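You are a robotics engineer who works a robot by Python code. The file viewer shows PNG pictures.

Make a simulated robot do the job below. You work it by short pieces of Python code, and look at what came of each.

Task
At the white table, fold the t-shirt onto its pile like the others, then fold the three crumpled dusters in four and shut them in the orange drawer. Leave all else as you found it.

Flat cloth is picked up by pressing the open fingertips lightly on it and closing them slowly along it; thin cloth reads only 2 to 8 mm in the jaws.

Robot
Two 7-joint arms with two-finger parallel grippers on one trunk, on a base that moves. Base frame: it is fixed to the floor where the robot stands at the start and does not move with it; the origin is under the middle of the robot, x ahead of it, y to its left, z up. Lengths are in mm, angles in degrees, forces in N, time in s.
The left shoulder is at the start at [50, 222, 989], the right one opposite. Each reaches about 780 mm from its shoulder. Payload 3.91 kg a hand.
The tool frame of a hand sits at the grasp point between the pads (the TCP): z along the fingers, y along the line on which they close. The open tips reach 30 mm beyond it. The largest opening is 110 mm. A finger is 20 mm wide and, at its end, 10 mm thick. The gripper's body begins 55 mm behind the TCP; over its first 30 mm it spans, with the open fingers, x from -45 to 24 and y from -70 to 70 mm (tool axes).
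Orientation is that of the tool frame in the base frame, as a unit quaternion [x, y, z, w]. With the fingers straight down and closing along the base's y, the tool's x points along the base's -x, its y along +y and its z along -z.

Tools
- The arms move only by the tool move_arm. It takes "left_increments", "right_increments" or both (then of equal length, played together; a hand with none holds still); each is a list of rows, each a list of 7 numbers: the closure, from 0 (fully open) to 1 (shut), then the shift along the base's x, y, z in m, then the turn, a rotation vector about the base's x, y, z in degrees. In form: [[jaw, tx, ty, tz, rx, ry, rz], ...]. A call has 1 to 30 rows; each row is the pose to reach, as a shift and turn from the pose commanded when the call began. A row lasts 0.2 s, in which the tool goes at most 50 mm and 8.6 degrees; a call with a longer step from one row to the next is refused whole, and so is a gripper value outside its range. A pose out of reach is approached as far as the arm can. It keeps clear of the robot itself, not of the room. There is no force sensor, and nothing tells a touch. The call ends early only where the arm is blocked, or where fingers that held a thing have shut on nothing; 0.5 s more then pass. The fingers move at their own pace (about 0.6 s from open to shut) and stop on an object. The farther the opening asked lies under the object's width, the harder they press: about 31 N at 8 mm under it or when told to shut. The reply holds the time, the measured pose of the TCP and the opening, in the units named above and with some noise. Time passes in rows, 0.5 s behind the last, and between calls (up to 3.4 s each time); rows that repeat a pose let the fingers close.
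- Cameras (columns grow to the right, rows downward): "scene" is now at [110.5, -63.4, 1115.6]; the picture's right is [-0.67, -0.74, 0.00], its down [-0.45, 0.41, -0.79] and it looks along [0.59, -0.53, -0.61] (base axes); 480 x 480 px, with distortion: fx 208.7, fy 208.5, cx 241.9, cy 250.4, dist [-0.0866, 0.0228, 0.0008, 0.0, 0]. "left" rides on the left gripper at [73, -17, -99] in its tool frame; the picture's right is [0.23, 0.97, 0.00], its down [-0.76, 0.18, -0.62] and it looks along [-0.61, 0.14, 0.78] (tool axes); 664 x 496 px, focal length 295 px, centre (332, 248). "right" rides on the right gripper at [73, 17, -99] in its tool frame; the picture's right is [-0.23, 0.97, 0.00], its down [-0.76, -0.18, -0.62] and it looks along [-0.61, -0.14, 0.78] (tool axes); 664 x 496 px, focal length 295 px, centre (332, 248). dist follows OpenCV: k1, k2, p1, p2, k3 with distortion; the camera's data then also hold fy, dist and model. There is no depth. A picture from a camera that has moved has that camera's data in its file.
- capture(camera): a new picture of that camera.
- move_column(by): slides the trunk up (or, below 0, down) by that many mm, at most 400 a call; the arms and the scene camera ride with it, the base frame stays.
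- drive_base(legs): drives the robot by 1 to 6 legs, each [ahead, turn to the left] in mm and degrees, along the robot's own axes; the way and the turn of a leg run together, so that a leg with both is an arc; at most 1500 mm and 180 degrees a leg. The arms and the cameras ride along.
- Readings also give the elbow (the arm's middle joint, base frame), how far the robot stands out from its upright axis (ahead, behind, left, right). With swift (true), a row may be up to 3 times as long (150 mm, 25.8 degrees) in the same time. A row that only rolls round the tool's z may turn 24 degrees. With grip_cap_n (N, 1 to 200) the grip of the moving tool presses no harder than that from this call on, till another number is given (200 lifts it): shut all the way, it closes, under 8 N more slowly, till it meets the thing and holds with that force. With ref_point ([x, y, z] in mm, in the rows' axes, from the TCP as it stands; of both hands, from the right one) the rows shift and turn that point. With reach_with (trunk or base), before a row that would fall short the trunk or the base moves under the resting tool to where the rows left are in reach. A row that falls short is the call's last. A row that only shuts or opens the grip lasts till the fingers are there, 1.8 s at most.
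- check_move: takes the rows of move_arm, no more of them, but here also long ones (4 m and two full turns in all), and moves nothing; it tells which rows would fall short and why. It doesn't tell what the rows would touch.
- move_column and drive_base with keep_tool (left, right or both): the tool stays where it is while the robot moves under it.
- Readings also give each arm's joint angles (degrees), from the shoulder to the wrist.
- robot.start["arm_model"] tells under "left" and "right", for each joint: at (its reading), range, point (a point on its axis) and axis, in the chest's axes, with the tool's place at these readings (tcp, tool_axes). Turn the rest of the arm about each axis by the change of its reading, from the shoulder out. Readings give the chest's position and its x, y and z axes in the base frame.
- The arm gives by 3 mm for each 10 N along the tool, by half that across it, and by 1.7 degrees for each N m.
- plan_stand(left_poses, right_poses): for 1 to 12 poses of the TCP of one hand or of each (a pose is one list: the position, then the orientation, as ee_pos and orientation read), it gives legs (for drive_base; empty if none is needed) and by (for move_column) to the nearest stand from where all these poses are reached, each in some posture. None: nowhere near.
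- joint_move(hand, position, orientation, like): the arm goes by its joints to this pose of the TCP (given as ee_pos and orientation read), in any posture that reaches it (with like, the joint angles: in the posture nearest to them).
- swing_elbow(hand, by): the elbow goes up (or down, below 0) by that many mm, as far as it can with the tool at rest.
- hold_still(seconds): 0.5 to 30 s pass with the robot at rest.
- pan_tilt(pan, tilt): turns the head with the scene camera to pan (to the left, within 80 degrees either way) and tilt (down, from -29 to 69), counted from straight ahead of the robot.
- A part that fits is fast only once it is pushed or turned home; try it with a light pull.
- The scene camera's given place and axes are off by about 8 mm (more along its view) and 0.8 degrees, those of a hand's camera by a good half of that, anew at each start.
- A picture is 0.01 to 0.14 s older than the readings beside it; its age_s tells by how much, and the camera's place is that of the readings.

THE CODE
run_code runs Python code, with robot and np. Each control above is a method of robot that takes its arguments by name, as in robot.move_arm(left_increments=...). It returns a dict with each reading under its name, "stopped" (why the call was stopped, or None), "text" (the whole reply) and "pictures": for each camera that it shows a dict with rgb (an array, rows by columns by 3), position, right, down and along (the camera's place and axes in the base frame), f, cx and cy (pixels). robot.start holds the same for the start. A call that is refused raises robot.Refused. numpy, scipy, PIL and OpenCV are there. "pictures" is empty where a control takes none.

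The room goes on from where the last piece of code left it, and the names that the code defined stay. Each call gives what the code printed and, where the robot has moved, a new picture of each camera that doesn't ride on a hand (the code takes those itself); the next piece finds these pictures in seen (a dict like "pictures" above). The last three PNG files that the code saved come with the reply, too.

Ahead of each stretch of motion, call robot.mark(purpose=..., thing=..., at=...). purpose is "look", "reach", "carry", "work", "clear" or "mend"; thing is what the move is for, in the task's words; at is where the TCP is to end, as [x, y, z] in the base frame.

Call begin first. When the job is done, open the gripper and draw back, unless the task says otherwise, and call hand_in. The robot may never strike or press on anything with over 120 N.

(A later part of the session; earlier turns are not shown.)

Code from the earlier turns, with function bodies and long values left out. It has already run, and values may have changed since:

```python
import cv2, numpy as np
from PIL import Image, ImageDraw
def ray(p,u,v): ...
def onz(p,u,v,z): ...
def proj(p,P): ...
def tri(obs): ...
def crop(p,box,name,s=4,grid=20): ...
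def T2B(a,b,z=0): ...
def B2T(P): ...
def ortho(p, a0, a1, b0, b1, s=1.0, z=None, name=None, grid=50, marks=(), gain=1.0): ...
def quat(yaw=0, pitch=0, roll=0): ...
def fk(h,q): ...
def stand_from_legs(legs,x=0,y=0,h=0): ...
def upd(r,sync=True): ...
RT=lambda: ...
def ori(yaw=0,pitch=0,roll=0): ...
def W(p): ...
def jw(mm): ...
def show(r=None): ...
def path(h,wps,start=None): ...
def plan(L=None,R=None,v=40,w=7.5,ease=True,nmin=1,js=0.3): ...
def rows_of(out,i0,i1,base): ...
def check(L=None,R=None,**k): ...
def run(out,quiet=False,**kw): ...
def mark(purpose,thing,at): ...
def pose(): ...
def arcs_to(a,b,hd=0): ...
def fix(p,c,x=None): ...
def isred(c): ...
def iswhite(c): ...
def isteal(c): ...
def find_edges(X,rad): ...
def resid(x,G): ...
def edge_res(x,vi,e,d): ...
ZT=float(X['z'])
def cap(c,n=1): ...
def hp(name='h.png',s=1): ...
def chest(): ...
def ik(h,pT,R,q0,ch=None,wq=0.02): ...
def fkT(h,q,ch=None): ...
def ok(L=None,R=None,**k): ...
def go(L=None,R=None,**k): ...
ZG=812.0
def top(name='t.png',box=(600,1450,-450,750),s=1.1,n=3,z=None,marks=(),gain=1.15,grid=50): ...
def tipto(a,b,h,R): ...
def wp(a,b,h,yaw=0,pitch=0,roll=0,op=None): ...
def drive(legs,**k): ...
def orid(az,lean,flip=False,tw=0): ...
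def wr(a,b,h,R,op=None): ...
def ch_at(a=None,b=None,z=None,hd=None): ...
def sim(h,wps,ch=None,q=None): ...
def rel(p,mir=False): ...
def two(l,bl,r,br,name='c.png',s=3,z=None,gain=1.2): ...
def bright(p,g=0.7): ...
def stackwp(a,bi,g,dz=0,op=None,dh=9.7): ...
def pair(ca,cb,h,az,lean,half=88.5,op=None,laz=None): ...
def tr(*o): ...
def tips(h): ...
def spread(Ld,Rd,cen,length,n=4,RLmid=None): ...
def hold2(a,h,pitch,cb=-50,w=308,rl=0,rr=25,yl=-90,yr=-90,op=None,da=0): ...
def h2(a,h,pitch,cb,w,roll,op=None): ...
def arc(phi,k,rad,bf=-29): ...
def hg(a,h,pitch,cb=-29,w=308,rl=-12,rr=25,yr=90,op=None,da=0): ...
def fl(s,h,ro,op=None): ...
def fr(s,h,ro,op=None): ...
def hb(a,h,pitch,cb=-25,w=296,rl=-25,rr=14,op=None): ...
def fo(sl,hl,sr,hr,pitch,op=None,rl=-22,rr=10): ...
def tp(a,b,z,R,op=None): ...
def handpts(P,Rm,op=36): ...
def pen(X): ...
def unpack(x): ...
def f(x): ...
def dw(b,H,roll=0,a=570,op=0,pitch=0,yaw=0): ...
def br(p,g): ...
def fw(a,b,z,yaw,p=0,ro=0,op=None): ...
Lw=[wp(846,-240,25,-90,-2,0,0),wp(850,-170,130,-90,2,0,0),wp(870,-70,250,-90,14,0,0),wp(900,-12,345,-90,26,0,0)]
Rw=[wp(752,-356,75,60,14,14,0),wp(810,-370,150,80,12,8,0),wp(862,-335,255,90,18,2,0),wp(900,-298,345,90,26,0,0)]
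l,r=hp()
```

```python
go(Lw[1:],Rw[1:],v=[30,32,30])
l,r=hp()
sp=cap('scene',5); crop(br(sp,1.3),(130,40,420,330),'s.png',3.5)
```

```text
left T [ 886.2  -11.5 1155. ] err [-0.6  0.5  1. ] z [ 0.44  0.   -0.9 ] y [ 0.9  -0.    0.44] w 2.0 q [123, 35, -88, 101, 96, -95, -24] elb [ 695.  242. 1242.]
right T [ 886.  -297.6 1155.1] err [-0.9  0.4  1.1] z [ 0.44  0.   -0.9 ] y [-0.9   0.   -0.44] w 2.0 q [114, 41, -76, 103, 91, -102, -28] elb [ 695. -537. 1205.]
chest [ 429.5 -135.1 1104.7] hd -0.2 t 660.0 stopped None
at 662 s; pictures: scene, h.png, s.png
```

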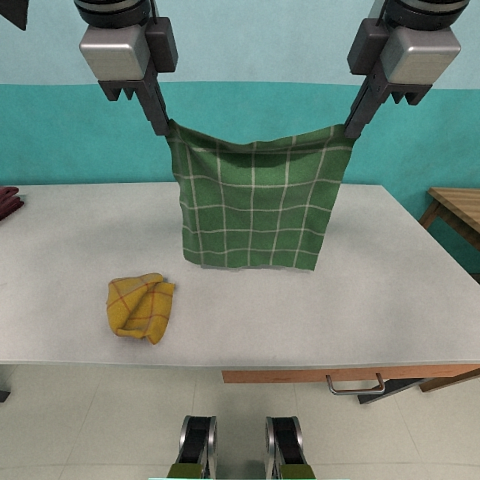

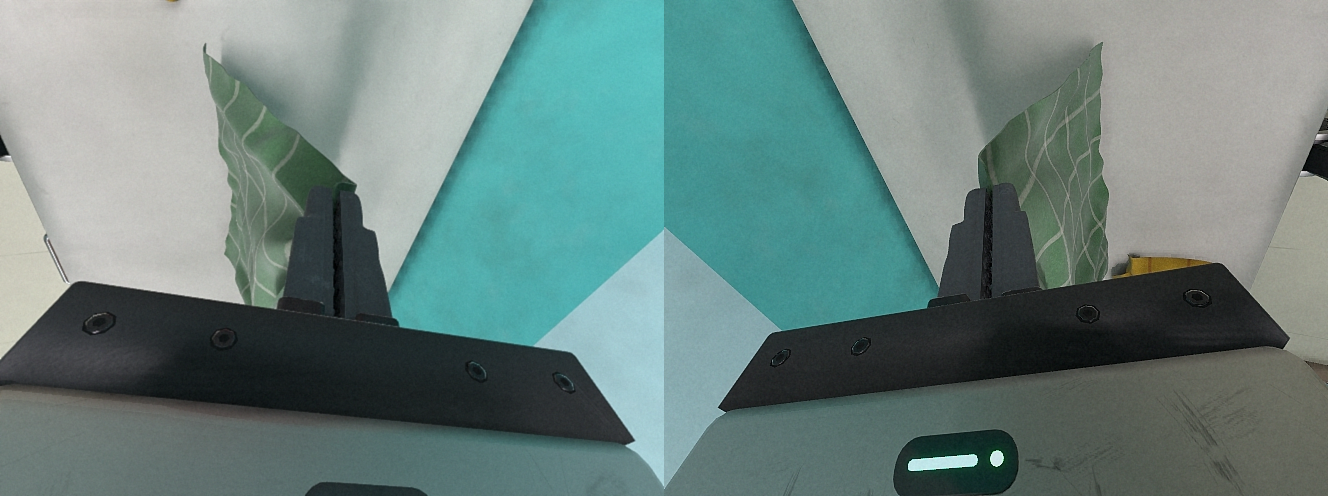

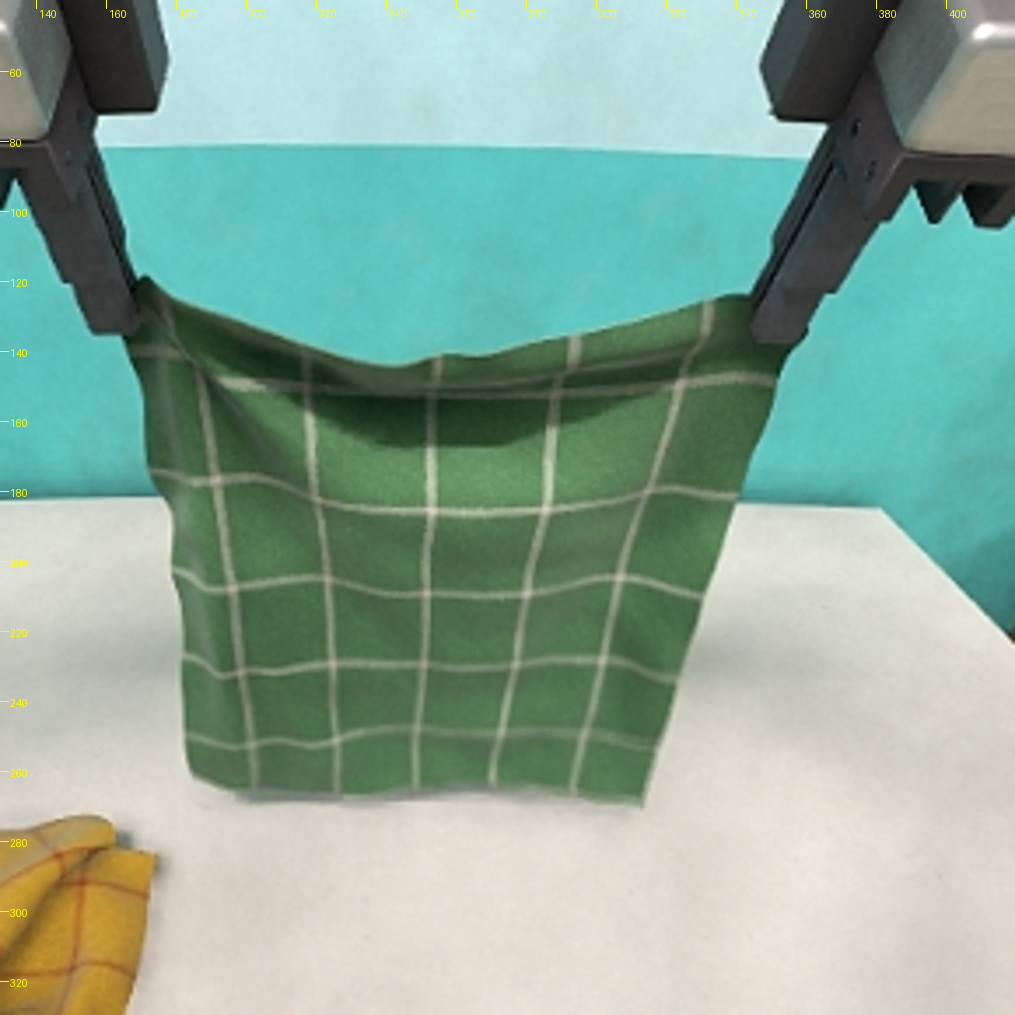

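```python
l=cap('left',3); r=cap('right',3); sp=cap('scene',8)
crop(br(l,1.5),(180,20,400,260),'a.png',4.5); crop(br(r,1.5),(280,20,480,260),'b.png',4.5)
tr((r,438,43),(sp,313,270)); tr((l,205,44),(sp,184,260))
tr((l,257,150),(sp,177,204)) 
print(tips('left'),tips('right'))
```

```text
[ 905. -319.   16.] [[3.0, -4.3], [-1.5, -1.2]]
[884.   5.  68.] [[1.8, 3.2], [-1.1, 0.6]]
[887. -23. 232.] [[-9.8, -14.4], [4.7, -4.5]]
[900. -12. 345.] [ 900. -298.  345.]
at 663 s; pictures: a.png, b.png
```

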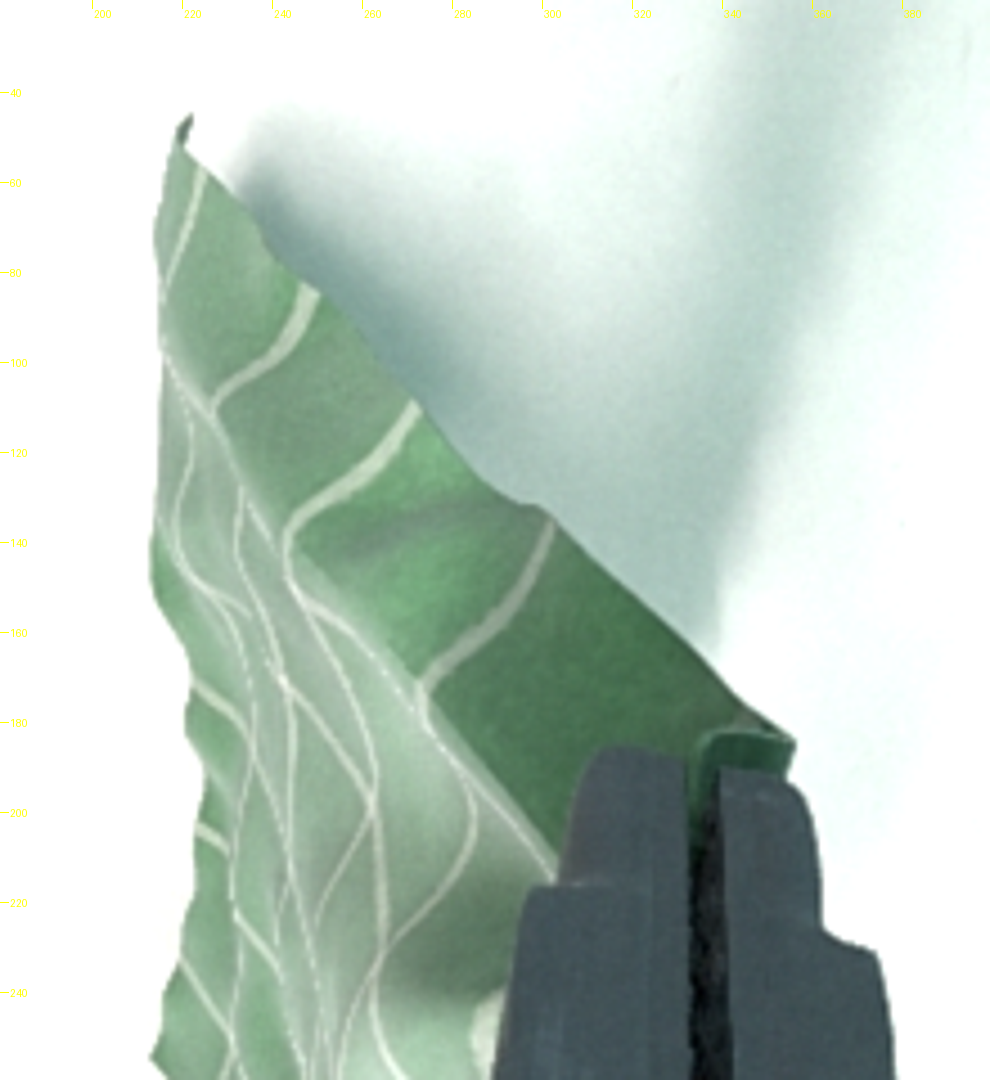

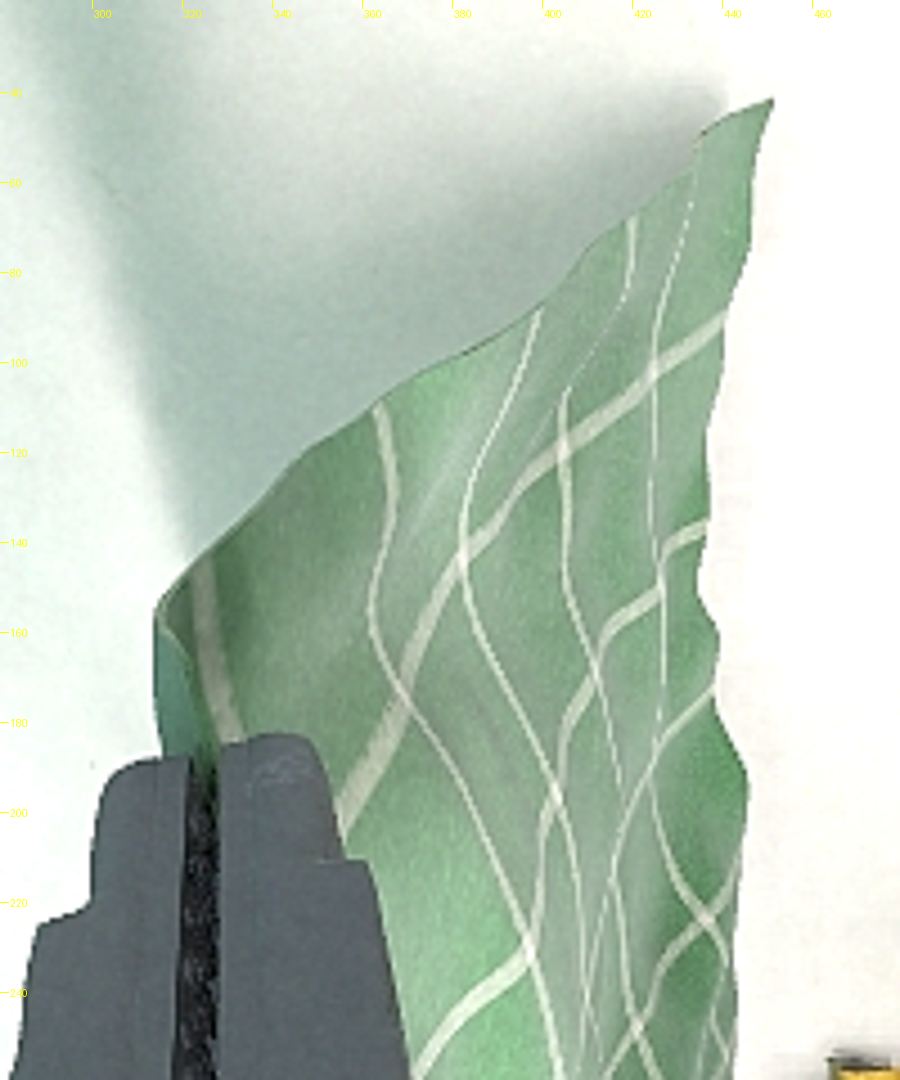

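```python
def low_corner(p,box):
    x0,y0,x1,y1=box; im=p['rgb'][y0:y1,x0:x1].astype(float)
    m=(im[...,1]-im[...,0]>14)&(im[...,1]-im[...,2]>10)
    ys,xs=np.nonzero(m); i=ys.argmin(); return xs[ys==ys.min()].mean()+x0,ys.min()+y0
l=cap('left',1); r=cap('right',1); sp=cap('scene',3)
cl=low_corner(l,(150,10,300,120)); cr=low_corner(r,(380,10,520,120)); print(cl,cr)
crop(br(sp,1.3),(165,235,330,280),'s.png',8)
for z in (800,810,820,830): print(z,np.round(B2T(onz(l,*cl,z))),np.round(B2T(onz(r,*cr,z))))
```

```text
(np.float64(219.0), np.int64(51)) (np.float64(448.5), np.int64(43))
800 [904.  -4. 800.] [ 896. -313.  800.]
810 [903.  -2. 810.] [ 895. -314.  810.]
820 [901.  -1. 820.] [ 893. -316.  820.]
830 [899.   1. 830.] [ 891. -317.  830.]
at 663 s; pictures: s.png
```

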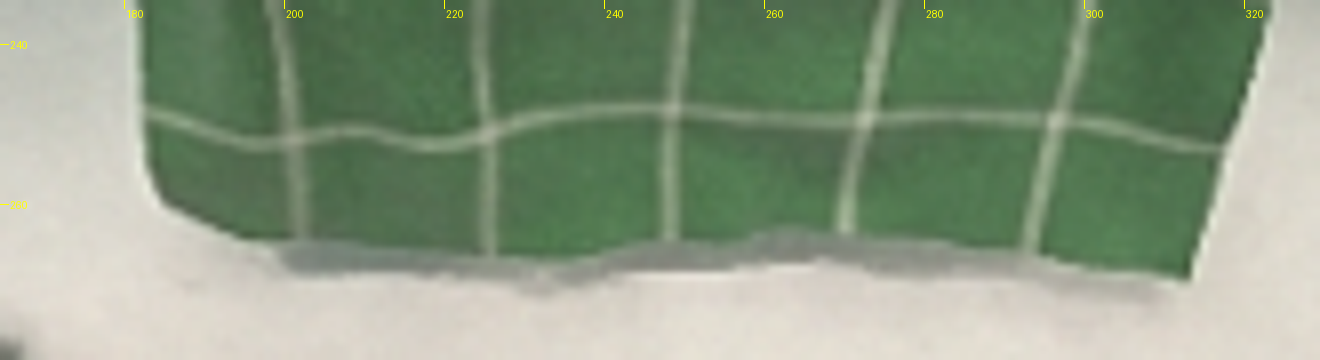

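```python
pts=[(985,342,36),(962,318,34),(905,296,27),(848,278,20),(790,228,14),(728,168,8)]
Lw=[wp(a,-3,h,-90,p,0,0) for a,h,p in pts]; Rw=[wp(a,-304,h,90,p,0,0) for a,h,p in pts]
sim('right',Rw)
mark('work','green duster',[728,-3,ZG+168])
go(Lw,Rw,v=[22,18,22,24,24,22])
l,r=hp()
sp=top(box=(640,1000,-400,100),s=2.2,n=4)
```

```text
right [ 967. -304. 1148.] [111  38 -80  94  78 -91 -36] err 0.0 elb [ 707. -527. 1194.] wr [ 856. -304. 1302.]
right [ 945. -304. 1125.] [109  41 -81 101  79 -91 -32] err 0.0 elb [ 702. -539. 1185.] wr [ 839. -304. 1282.]
right [ 891. -304. 1105.] [109  44 -80 109  86 -96 -26] err 0.0 elb [ 691. -553. 1182.] wr [ 805. -304. 1274.]
right [ 838. -304. 1088.] [ 109   47  -79  117   95 -100  -20] err 0.0 elb [ 681. -564. 1180.] wr [ 773. -304. 1267.]
right [ 783. -304. 1039.] [106  51 -80 129  98 -98 -12] err 0.0 elb [ 670. -578. 1163.] wr [ 737. -304. 1223.]
right [ 724. -304.  980.] [100  55 -84 141  97 -94  -4] err 0.0 elb [ 663. -589. 1141.] wr [ 697. -304. 1168.]
left T [723.4  -3.5 980.3] err [-0.5 -0.5  0.6] z [ 0.15 -0.   -0.99] y [ 0.99 -0.    0.15] w 2.0 q [110, 46, -94, 139, 99, -87, 3] elb [ 689.  285. 1179.]
right T [ 722.6 -304.1  979.8] err [-1.2 -0.1  0.1] z [ 0.14  0.   -0.99] y [-0.99 -0.   -0.14] w 2.0 q [99, 55, -82, 141, 97, -95, -3] elb [ 664. -589. 1135.]
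chest [ 429.4 -135.4 1104.1] hd -0.2 t 667.1 stopped None
at 668 s; pictures: scene, h.png, t.png
```

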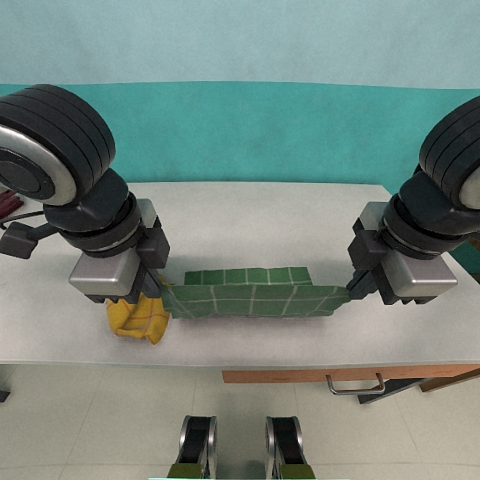

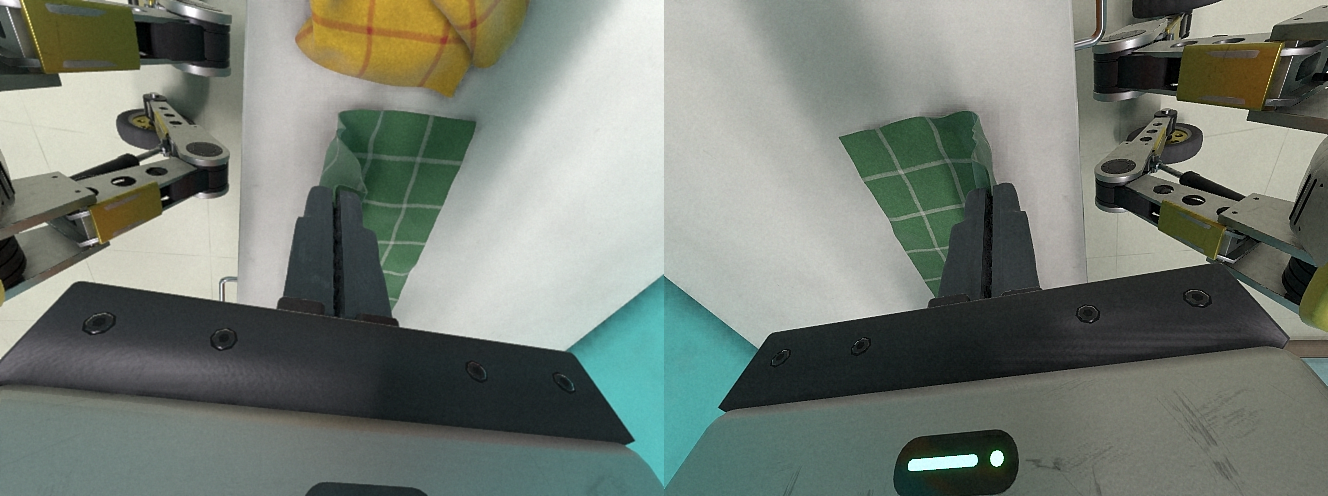

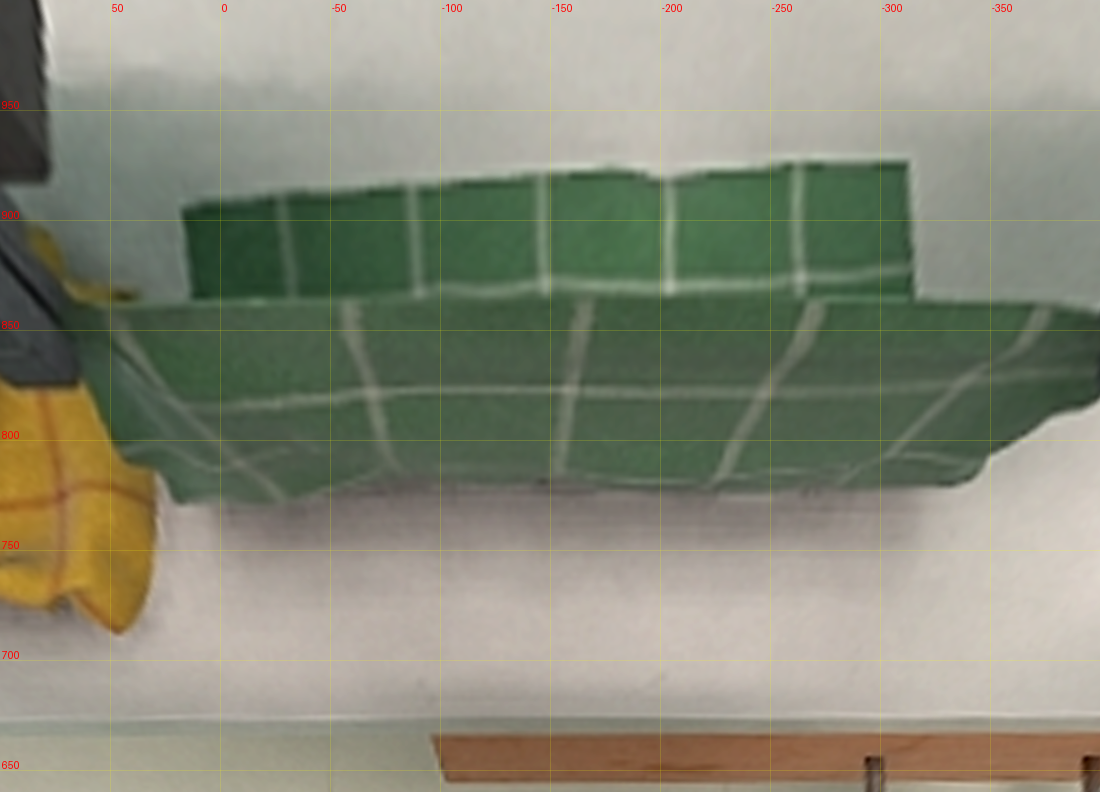

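```python
Lw=[wp(732,-4,138,-90,4,0,0),wp(748,-3,126,-91,0,0,0),wp(786,-1,100,-92,-6,0,0),wp(831,1,58,-93,-13,0,0),wp(860,3,27,-93,-18,0,0)]
Rw=[wp(748,-305,160,90,4,0,0),wp(768,-304,148,91,0,0,0),wp(812,-302,117,92,-6,0,0),wp(865,-300,66,93,-13,0,0),wp(900,-298,28,93,-18,0,0)]
for w_ in (Lw,):
    pass
Lw=[wp(732,-4,138,-90,4,0,0),wp(748,-3,126,-89,0,0,0),wp(786,-1,100,-88,-6,0,0),wp(831,1,58,-87,-13,0,0),wp(860,3,27,-87,-18,0,0)]
mark('work','green duster',[860,3,ZG+27])
go(Lw,Rw,v=20)
l=cap('left',2); r=cap('right',2)
two(l,(720,950,-90,50),r,(720,950,-360,-220),s=4,z=ZT+2,gain=1.4)
sp=top(box=(640,1000,-400,100),s=2.2,n=4)
l,r=hp()
```

```text
left T [868.8   2.5 837.8] err [-0.5 -0.5  0.3] z [-0.31 -0.   -0.95] y [ 0.95  0.05 -0.31] w 2.0 q [88, 30, -102, 84, 104, -87, -35] elb [ 748.  218. 1088.]
right T [ 908.6 -297.6  839.4] err [-0.6  0.4  0.9] z [-0.31  0.   -0.95] y [-0.95 -0.05  0.31] w 2.0 q [81, 28, -92, 71, 97, -95, -50] elb [ 748. -480. 1062.]
chest [ 429.5 -135.1 1104.2] hd -0.2 t 671.1 stopped None
at 671 s; pictures: scene, c.png, t.png, h.png
```

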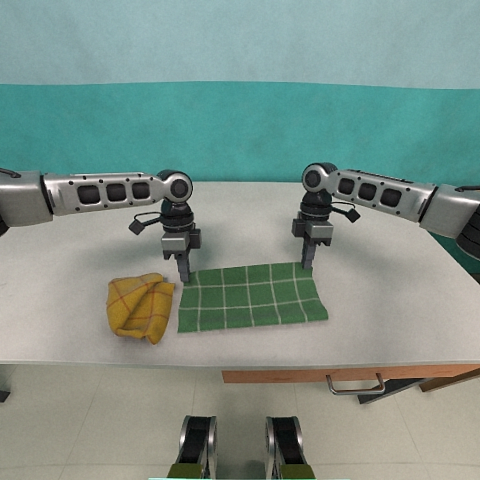

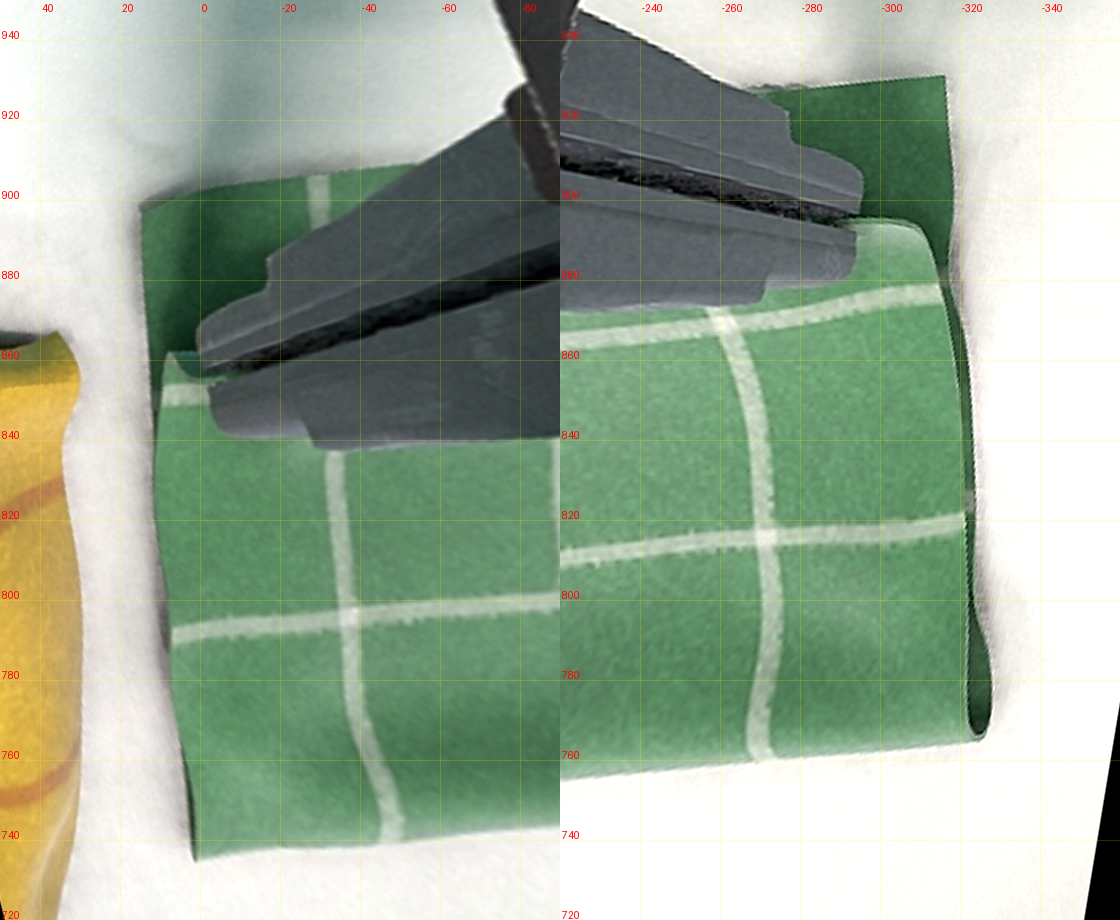

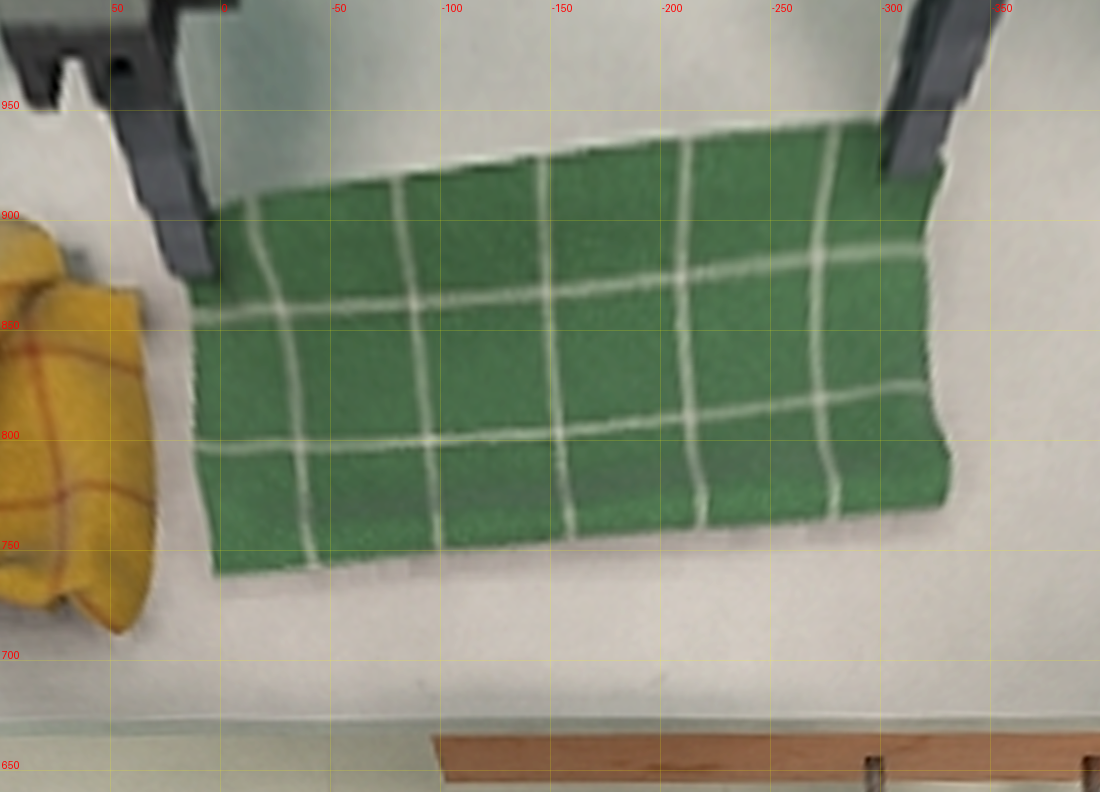

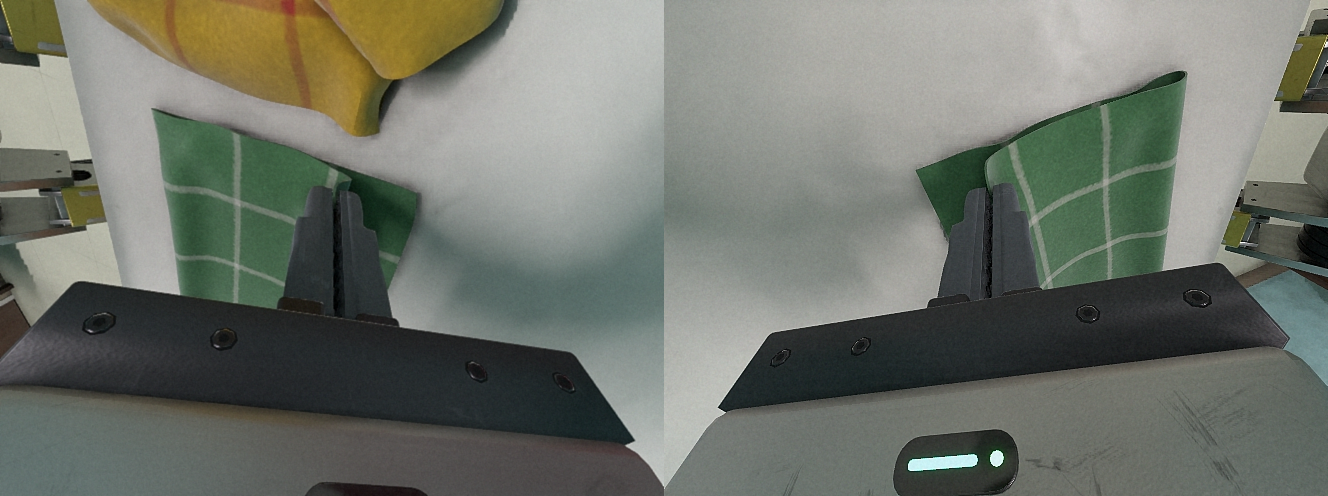

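```python
go([wp(872,3.5,11,-87,-22,0,0)],[wp(915,-297.5,11,93,-22,0,0)],v=10,ease=False,quiet=True)
mark('clear','green duster',[905,5,ZG+70])
Lw=[wp(888,4,16,-87,-22,0,30),wp(904,5,20,-87,-20,0,34),wp(908,8,65,-80,-8,0,40)]
Rw=[wp(931,-297,16,93,-22,0,30),wp(945,-296,20,93,-20,0,34),wp(945,-296,65,100,-8,0,45)]
go(Lw,Rw,v=[10,12,26],js=0.15,ease=False)
l=cap('left',2); r=cap('right',2)
two(l,(720,950,-90,50),r,(720,950,-360,-220),s=4,z=ZT+2,gain=1.4)
sp=top(box=(640,1000,-400,100),s=2.2,n=4)
l,r=hp()
```

```text
left T [911.8   8.1 877.1] err [-0.4  0.1  0.4] z [-0.14 -0.   -0.99] y [ 0.98  0.17 -0.13] w 40.2 q [93, 30, -102, 83, 100, -85, -29] elb [ 747.  220. 1114.]
right T [ 948.8 -296.5  877.3] err [-0.4 -0.5  0.6] z [-0.14  0.   -0.99] y [-0.97 -0.18  0.14] w 44.9 q [86, 27, -92, 70, 94, -92, -57] elb [ 751. -478. 1087.]
chest [ 429.5 -135.2 1104.3] hd -0.2 t 674.3 stopped None
at 674 s; pictures: scene, c.png, t.png, h.png
```

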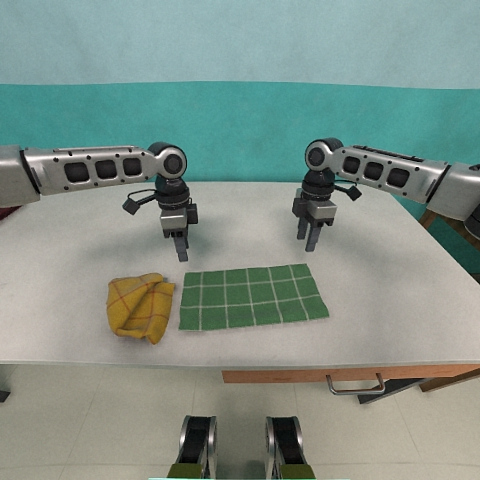

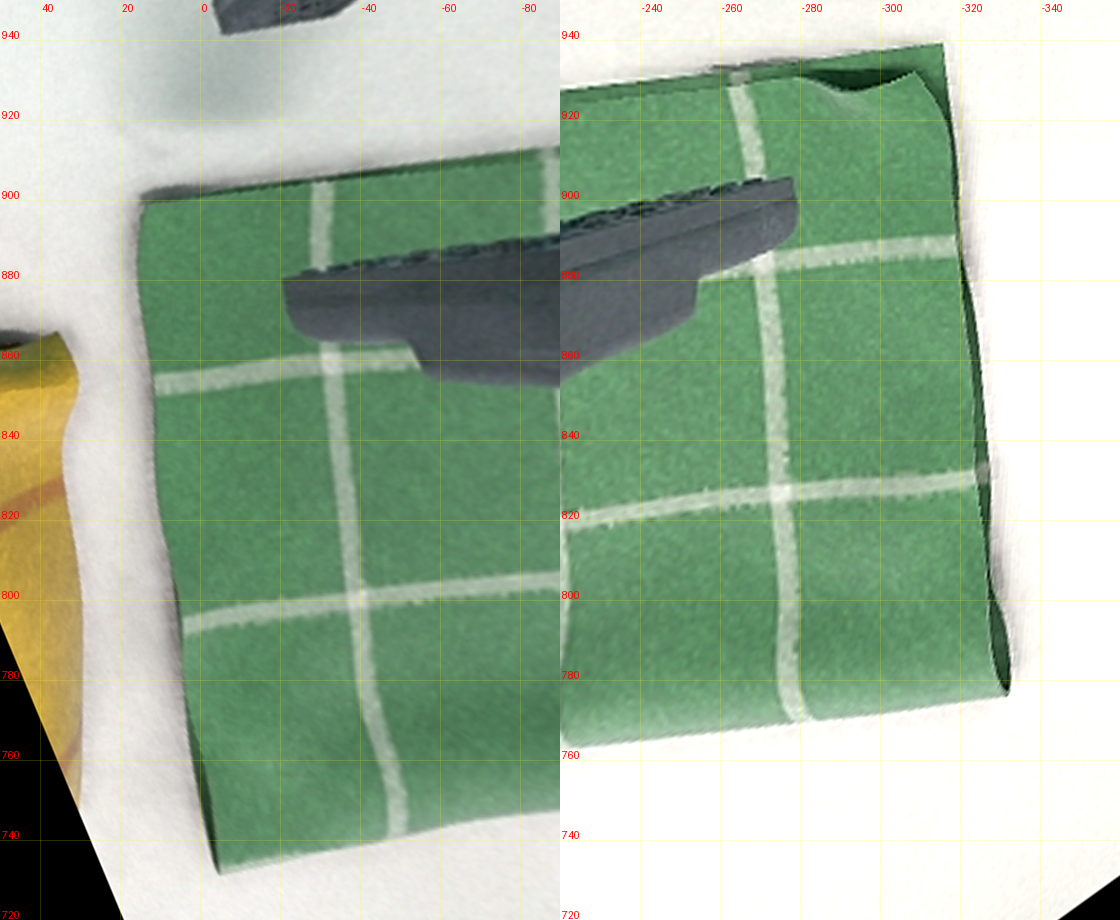

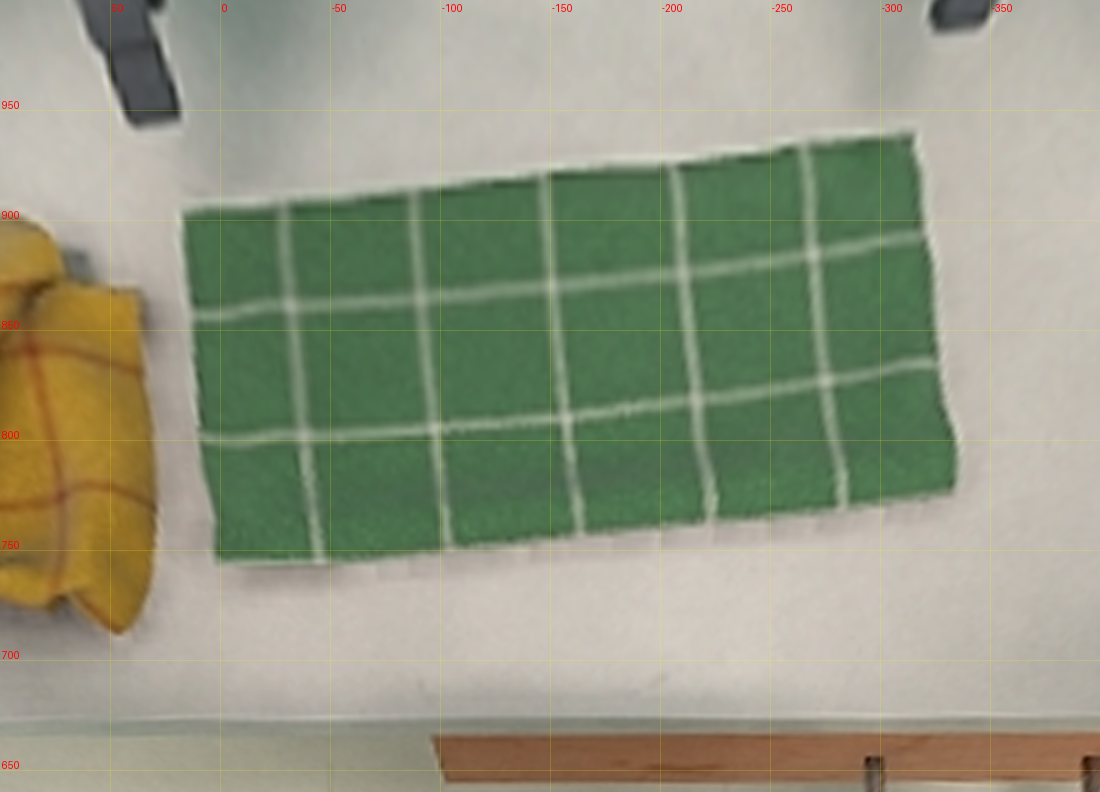

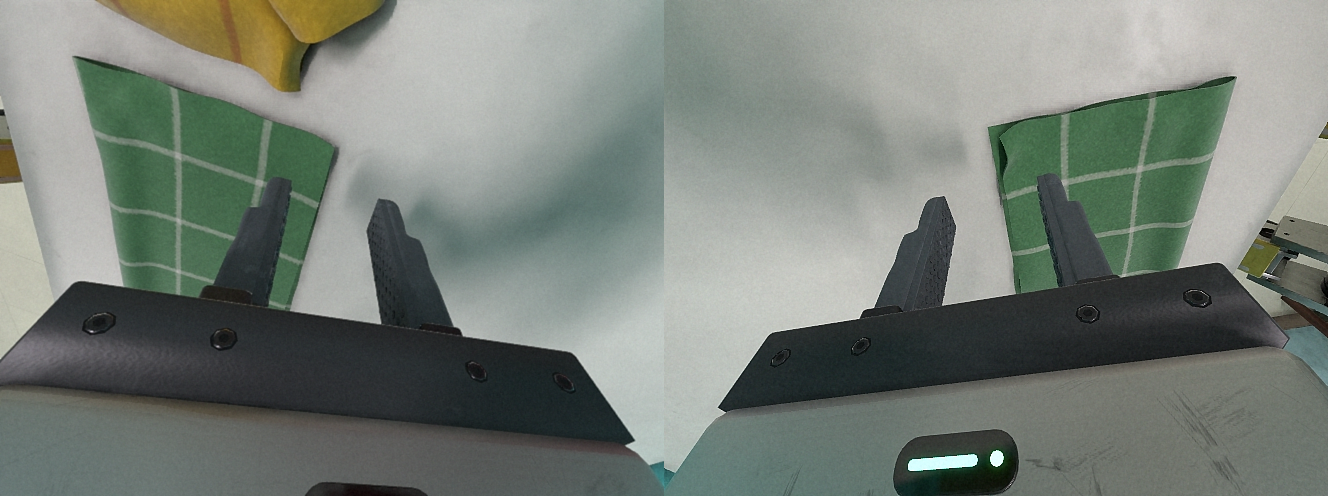

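```python
Lw=[wp(830,5,65,-45,-3,0,44),wp(765,-12,52,-5,1,-1,46),wp(754,-19,30,6.4,1,-1.5,46)]
Rw=[wp(940,-230,70,130,-3,0,50),wp(905,-90,58,170,0,-1,53),wp(890,-11,30,186.4,0,-2,53)]
sim('left',Lw); sim('right',Rw+[wp(890,-10,-5,186.4,0,-2,53),wp(893,-36,-4,186.4,0,-7,0)])
mark('reach','green duster',[890,-11,ZG+30])
go(Lw,Rw,v=[36,38,28])
l=cap('left',2); r=cap('right',2)
two(l,(700,820,-80,60),r,(830,950,-80,60),s=5,z=ZT+2,gain=1.4)
l,r=hp()
```

```text
left [832.   5. 877.] [  95   40 -104  109   93  -80   23] err 0.0 elb [ 721.  262. 1122.] wr [ 841.    5. 1067.]
left [764. -11. 864.] [  93   42 -104  126   83  -78   80] err 0.0 elb [ 715.  271. 1110.] wr [ 761.   -8. 1054.]
left [753. -18. 842.] [  89   41 -105  127   79  -77   94] err 0.0 elb [ 718.  267. 1095.] wr [ 750.  -13. 1032.]
right [ 942. -230.  882.] [ 87  21 -92  74  91 -88 -77] err 0.0 elb [ 763. -448. 1089.] wr [ 952. -230. 1072.]
right [905. -89. 870.] [  86    1  -94   68   88  -86 -103] err 0.0 elb [ 776. -343. 1084.] wr [ 905.  -86. 1060.]
right [890. -10. 842.] [  83  -16  -96   50   86  -85 -120] err 0.0 elb [ 757. -257. 1068.] wr [ 890.   -3. 1032.]
right [890.  -9. 807.] [  79  -17  -98   46   85  -82 -121] err 0.0 elb [ 752. -250. 1050.] wr [890.  -2. 997.]
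right [893. -32. 808.] [  80  -16  -99   48   85  -85 -121] err 0.0 elb [ 755. -256. 1053.] wr [893.  -9. 996.]
left T [753.2 -18.5 842.4] err [-0.3 -0.2  0.4] z [ 0.02 -0.03 -1.  ] y [-0.11  0.99 -0.03] w 46.0 q [94, 40, -110, 127, 80, -73, 95] elb [ 721.  262. 1113.]
right T [888.8  -9.9 841.4] err [-1.2  0.1 -0.6] z [-0.   -0.04 -1.  ] y [ 0.11 -0.99  0.04] w 53.8 q [82, -16, -95, 50, 85, -85, -120] elb [ 757. -257. 1066.]
chest [ 429.4 -135.1 1104.4] hd -0.2 t 677.9 stopped None
at 678 s; pictures: scene, b.png, c.png, h.png
```

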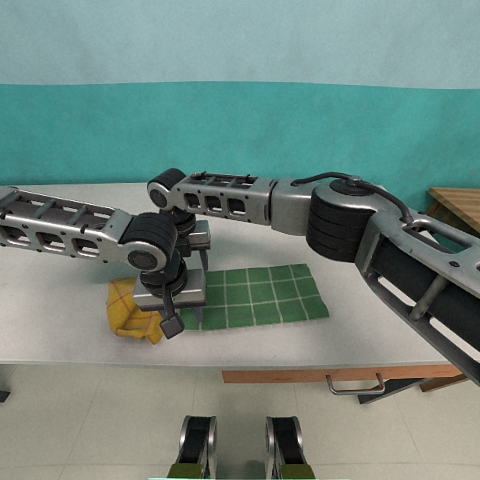

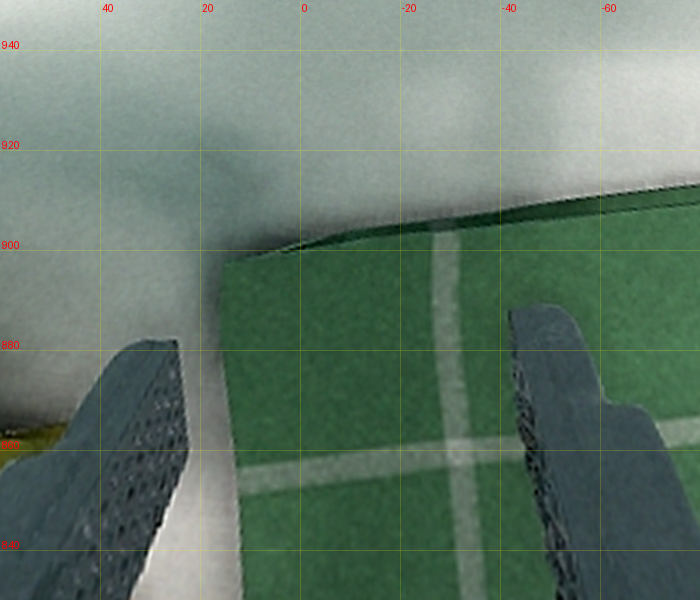

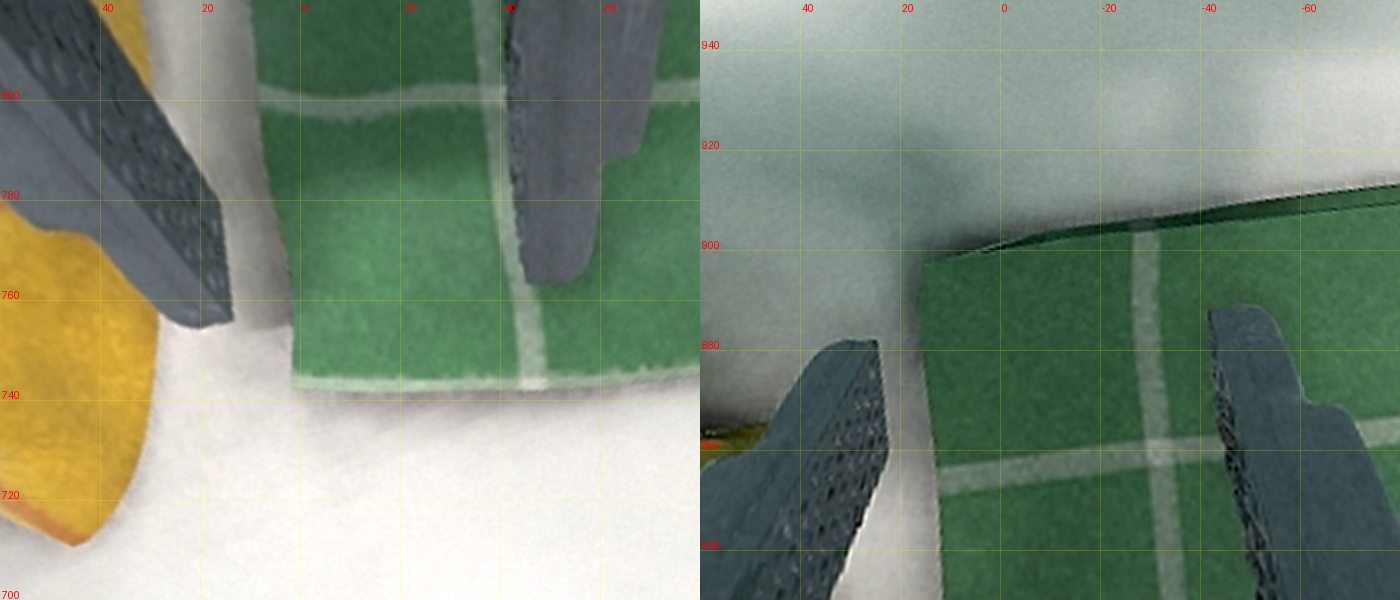

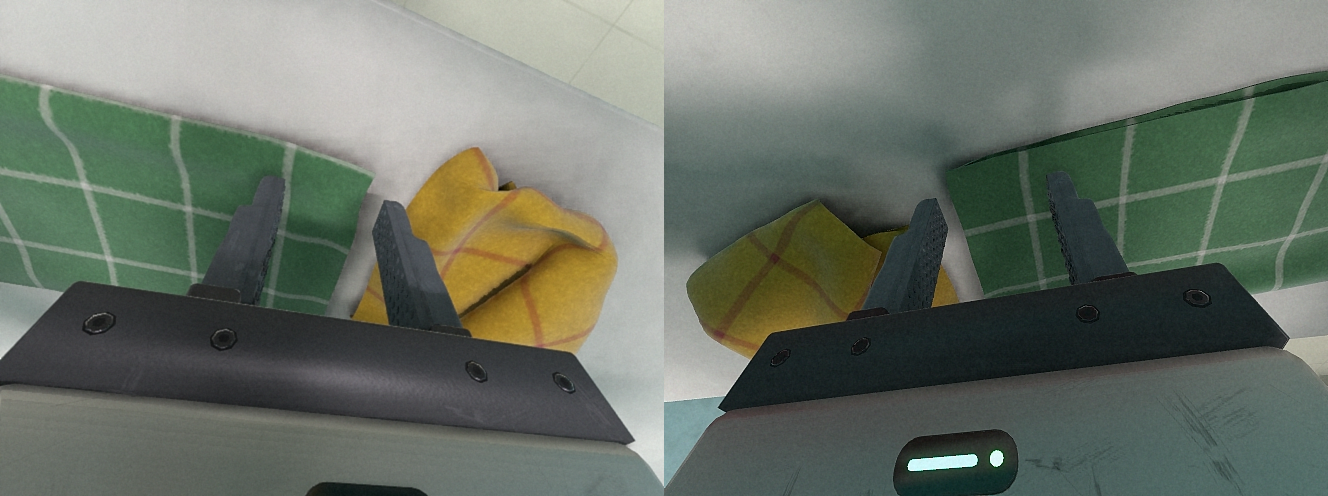

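```python
u=np.array([0.111,-0.994])
def W2(p,t,h,yaw,pit,ro,op): return wp(p[0]+t*u[0],p[1]+t*u[1],h,yaw,pit,ro,op)
pn=np.array([752,6.5]); pf=np.array([885,19.5])   # outer pads
mark('reach','green duster',[888,-5,ZG-6])
go([W2(pn,21,10,6.4,1,-1.5,42),W2(pn,21,-5,6.4,1,-1.5,42)],[W2(pf,25,10,186.4,0,-2,50),W2(pf,25,-6,186.4,0,-2,50)],v=[20,10],ease=False)
mark('work','green duster',[893,-45,ZG+45])
go([W2(pn,31,-5,6.4,1,-3,22),W2(pn,41,-4,6.4,1,-5,0)],[W2(pf,39,-5.5,186.4,0,-3.6,22),W2(pf,49,-4,186.4,0,-6.5,0)],js=0.05,ease=False)
go([W2(pn,43,10,6.4,1,-4,0),W2(pn,55,45,6.4,1,2,0)],[W2(pf,51,10,186.4,0,-5,0),W2(pf,62,45,186.4,0,3,0)],v=[12,25],ease=False)
l=cap('left',2); r=cap('right',2)
crop(br(l,1.5),(170,110,430,330),'a.png',4); crop(br(r,1.5),(250,110,510,330),'b.png',4)
sp=cap('scene',4); crop(br(sp,1.3),(150,230,350,350),'s.png',6)
```

```text
left T [753.  -13.5 811. ] err [-0.8  0.1  4. ] z [ 0.02 -0.03 -1.  ] y [-0.11  0.99 -0.03] w 41.7 q [90, 40, -112, 125, 75, -70, 95] elb [ 721.  263. 1095.]
right T [886.8  -3.8 810.9] err [-1.   0.5  4.9] z [ 0.   -0.04 -1.  ] y [ 0.11 -0.99  0.04] w 49.9 q [79, -18, -96, 46, 83, -83, -121] elb [ 749. -246. 1049.]
chest [ 428.1 -135.3 1104.9] hd -0.2 t 678.8 stopped None
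left T [756.4 -31.4 811.4] err [0.4 0.3 3.5] z [ 0.02 -0.09 -1.  ] y [-0.11  0.99 -0.09] w 3.9 q [89, 39, -112, 124, 75, -67, 95] elb [ 725.  257. 1093.]
right T [888.5 -23.5 811.1] err [-1.9  2.3  3.3] z [ 0.   -0.11 -0.99] y [ 0.11 -0.99  0.11] w 9.8 q [80, -17, -99, 47, 84, -85, -121] elb [ 752. -251. 1054.]
chest [ 428.6 -135.  1104.8] hd -0.2 t 681.2 stopped None
left T [757.3 -49.4 857.1] err [-0.3 -0.2  0.1] z [ 0.02  0.03 -1.  ] y [-0.11  0.99  0.03] w 3.9 q [95, 31, -107, 123, 84, -77, 99] elb [ 745.  224. 1121.]
right T [891.  -43.5 857.1] err [-0.9  0.2  0.1] z [-0.01  0.05 -1.  ] y [ 0.11 -0.99 -0.05] w 3.5 q [84, -5, -92, 65, 86, -83, -117] elb [ 772. -314. 1071.]
chest [ 429.5 -135.2 1104.8] hd -0.2 t 682.9 stopped None
at 683 s; pictures: scene, a.png, b.png, s.png
```

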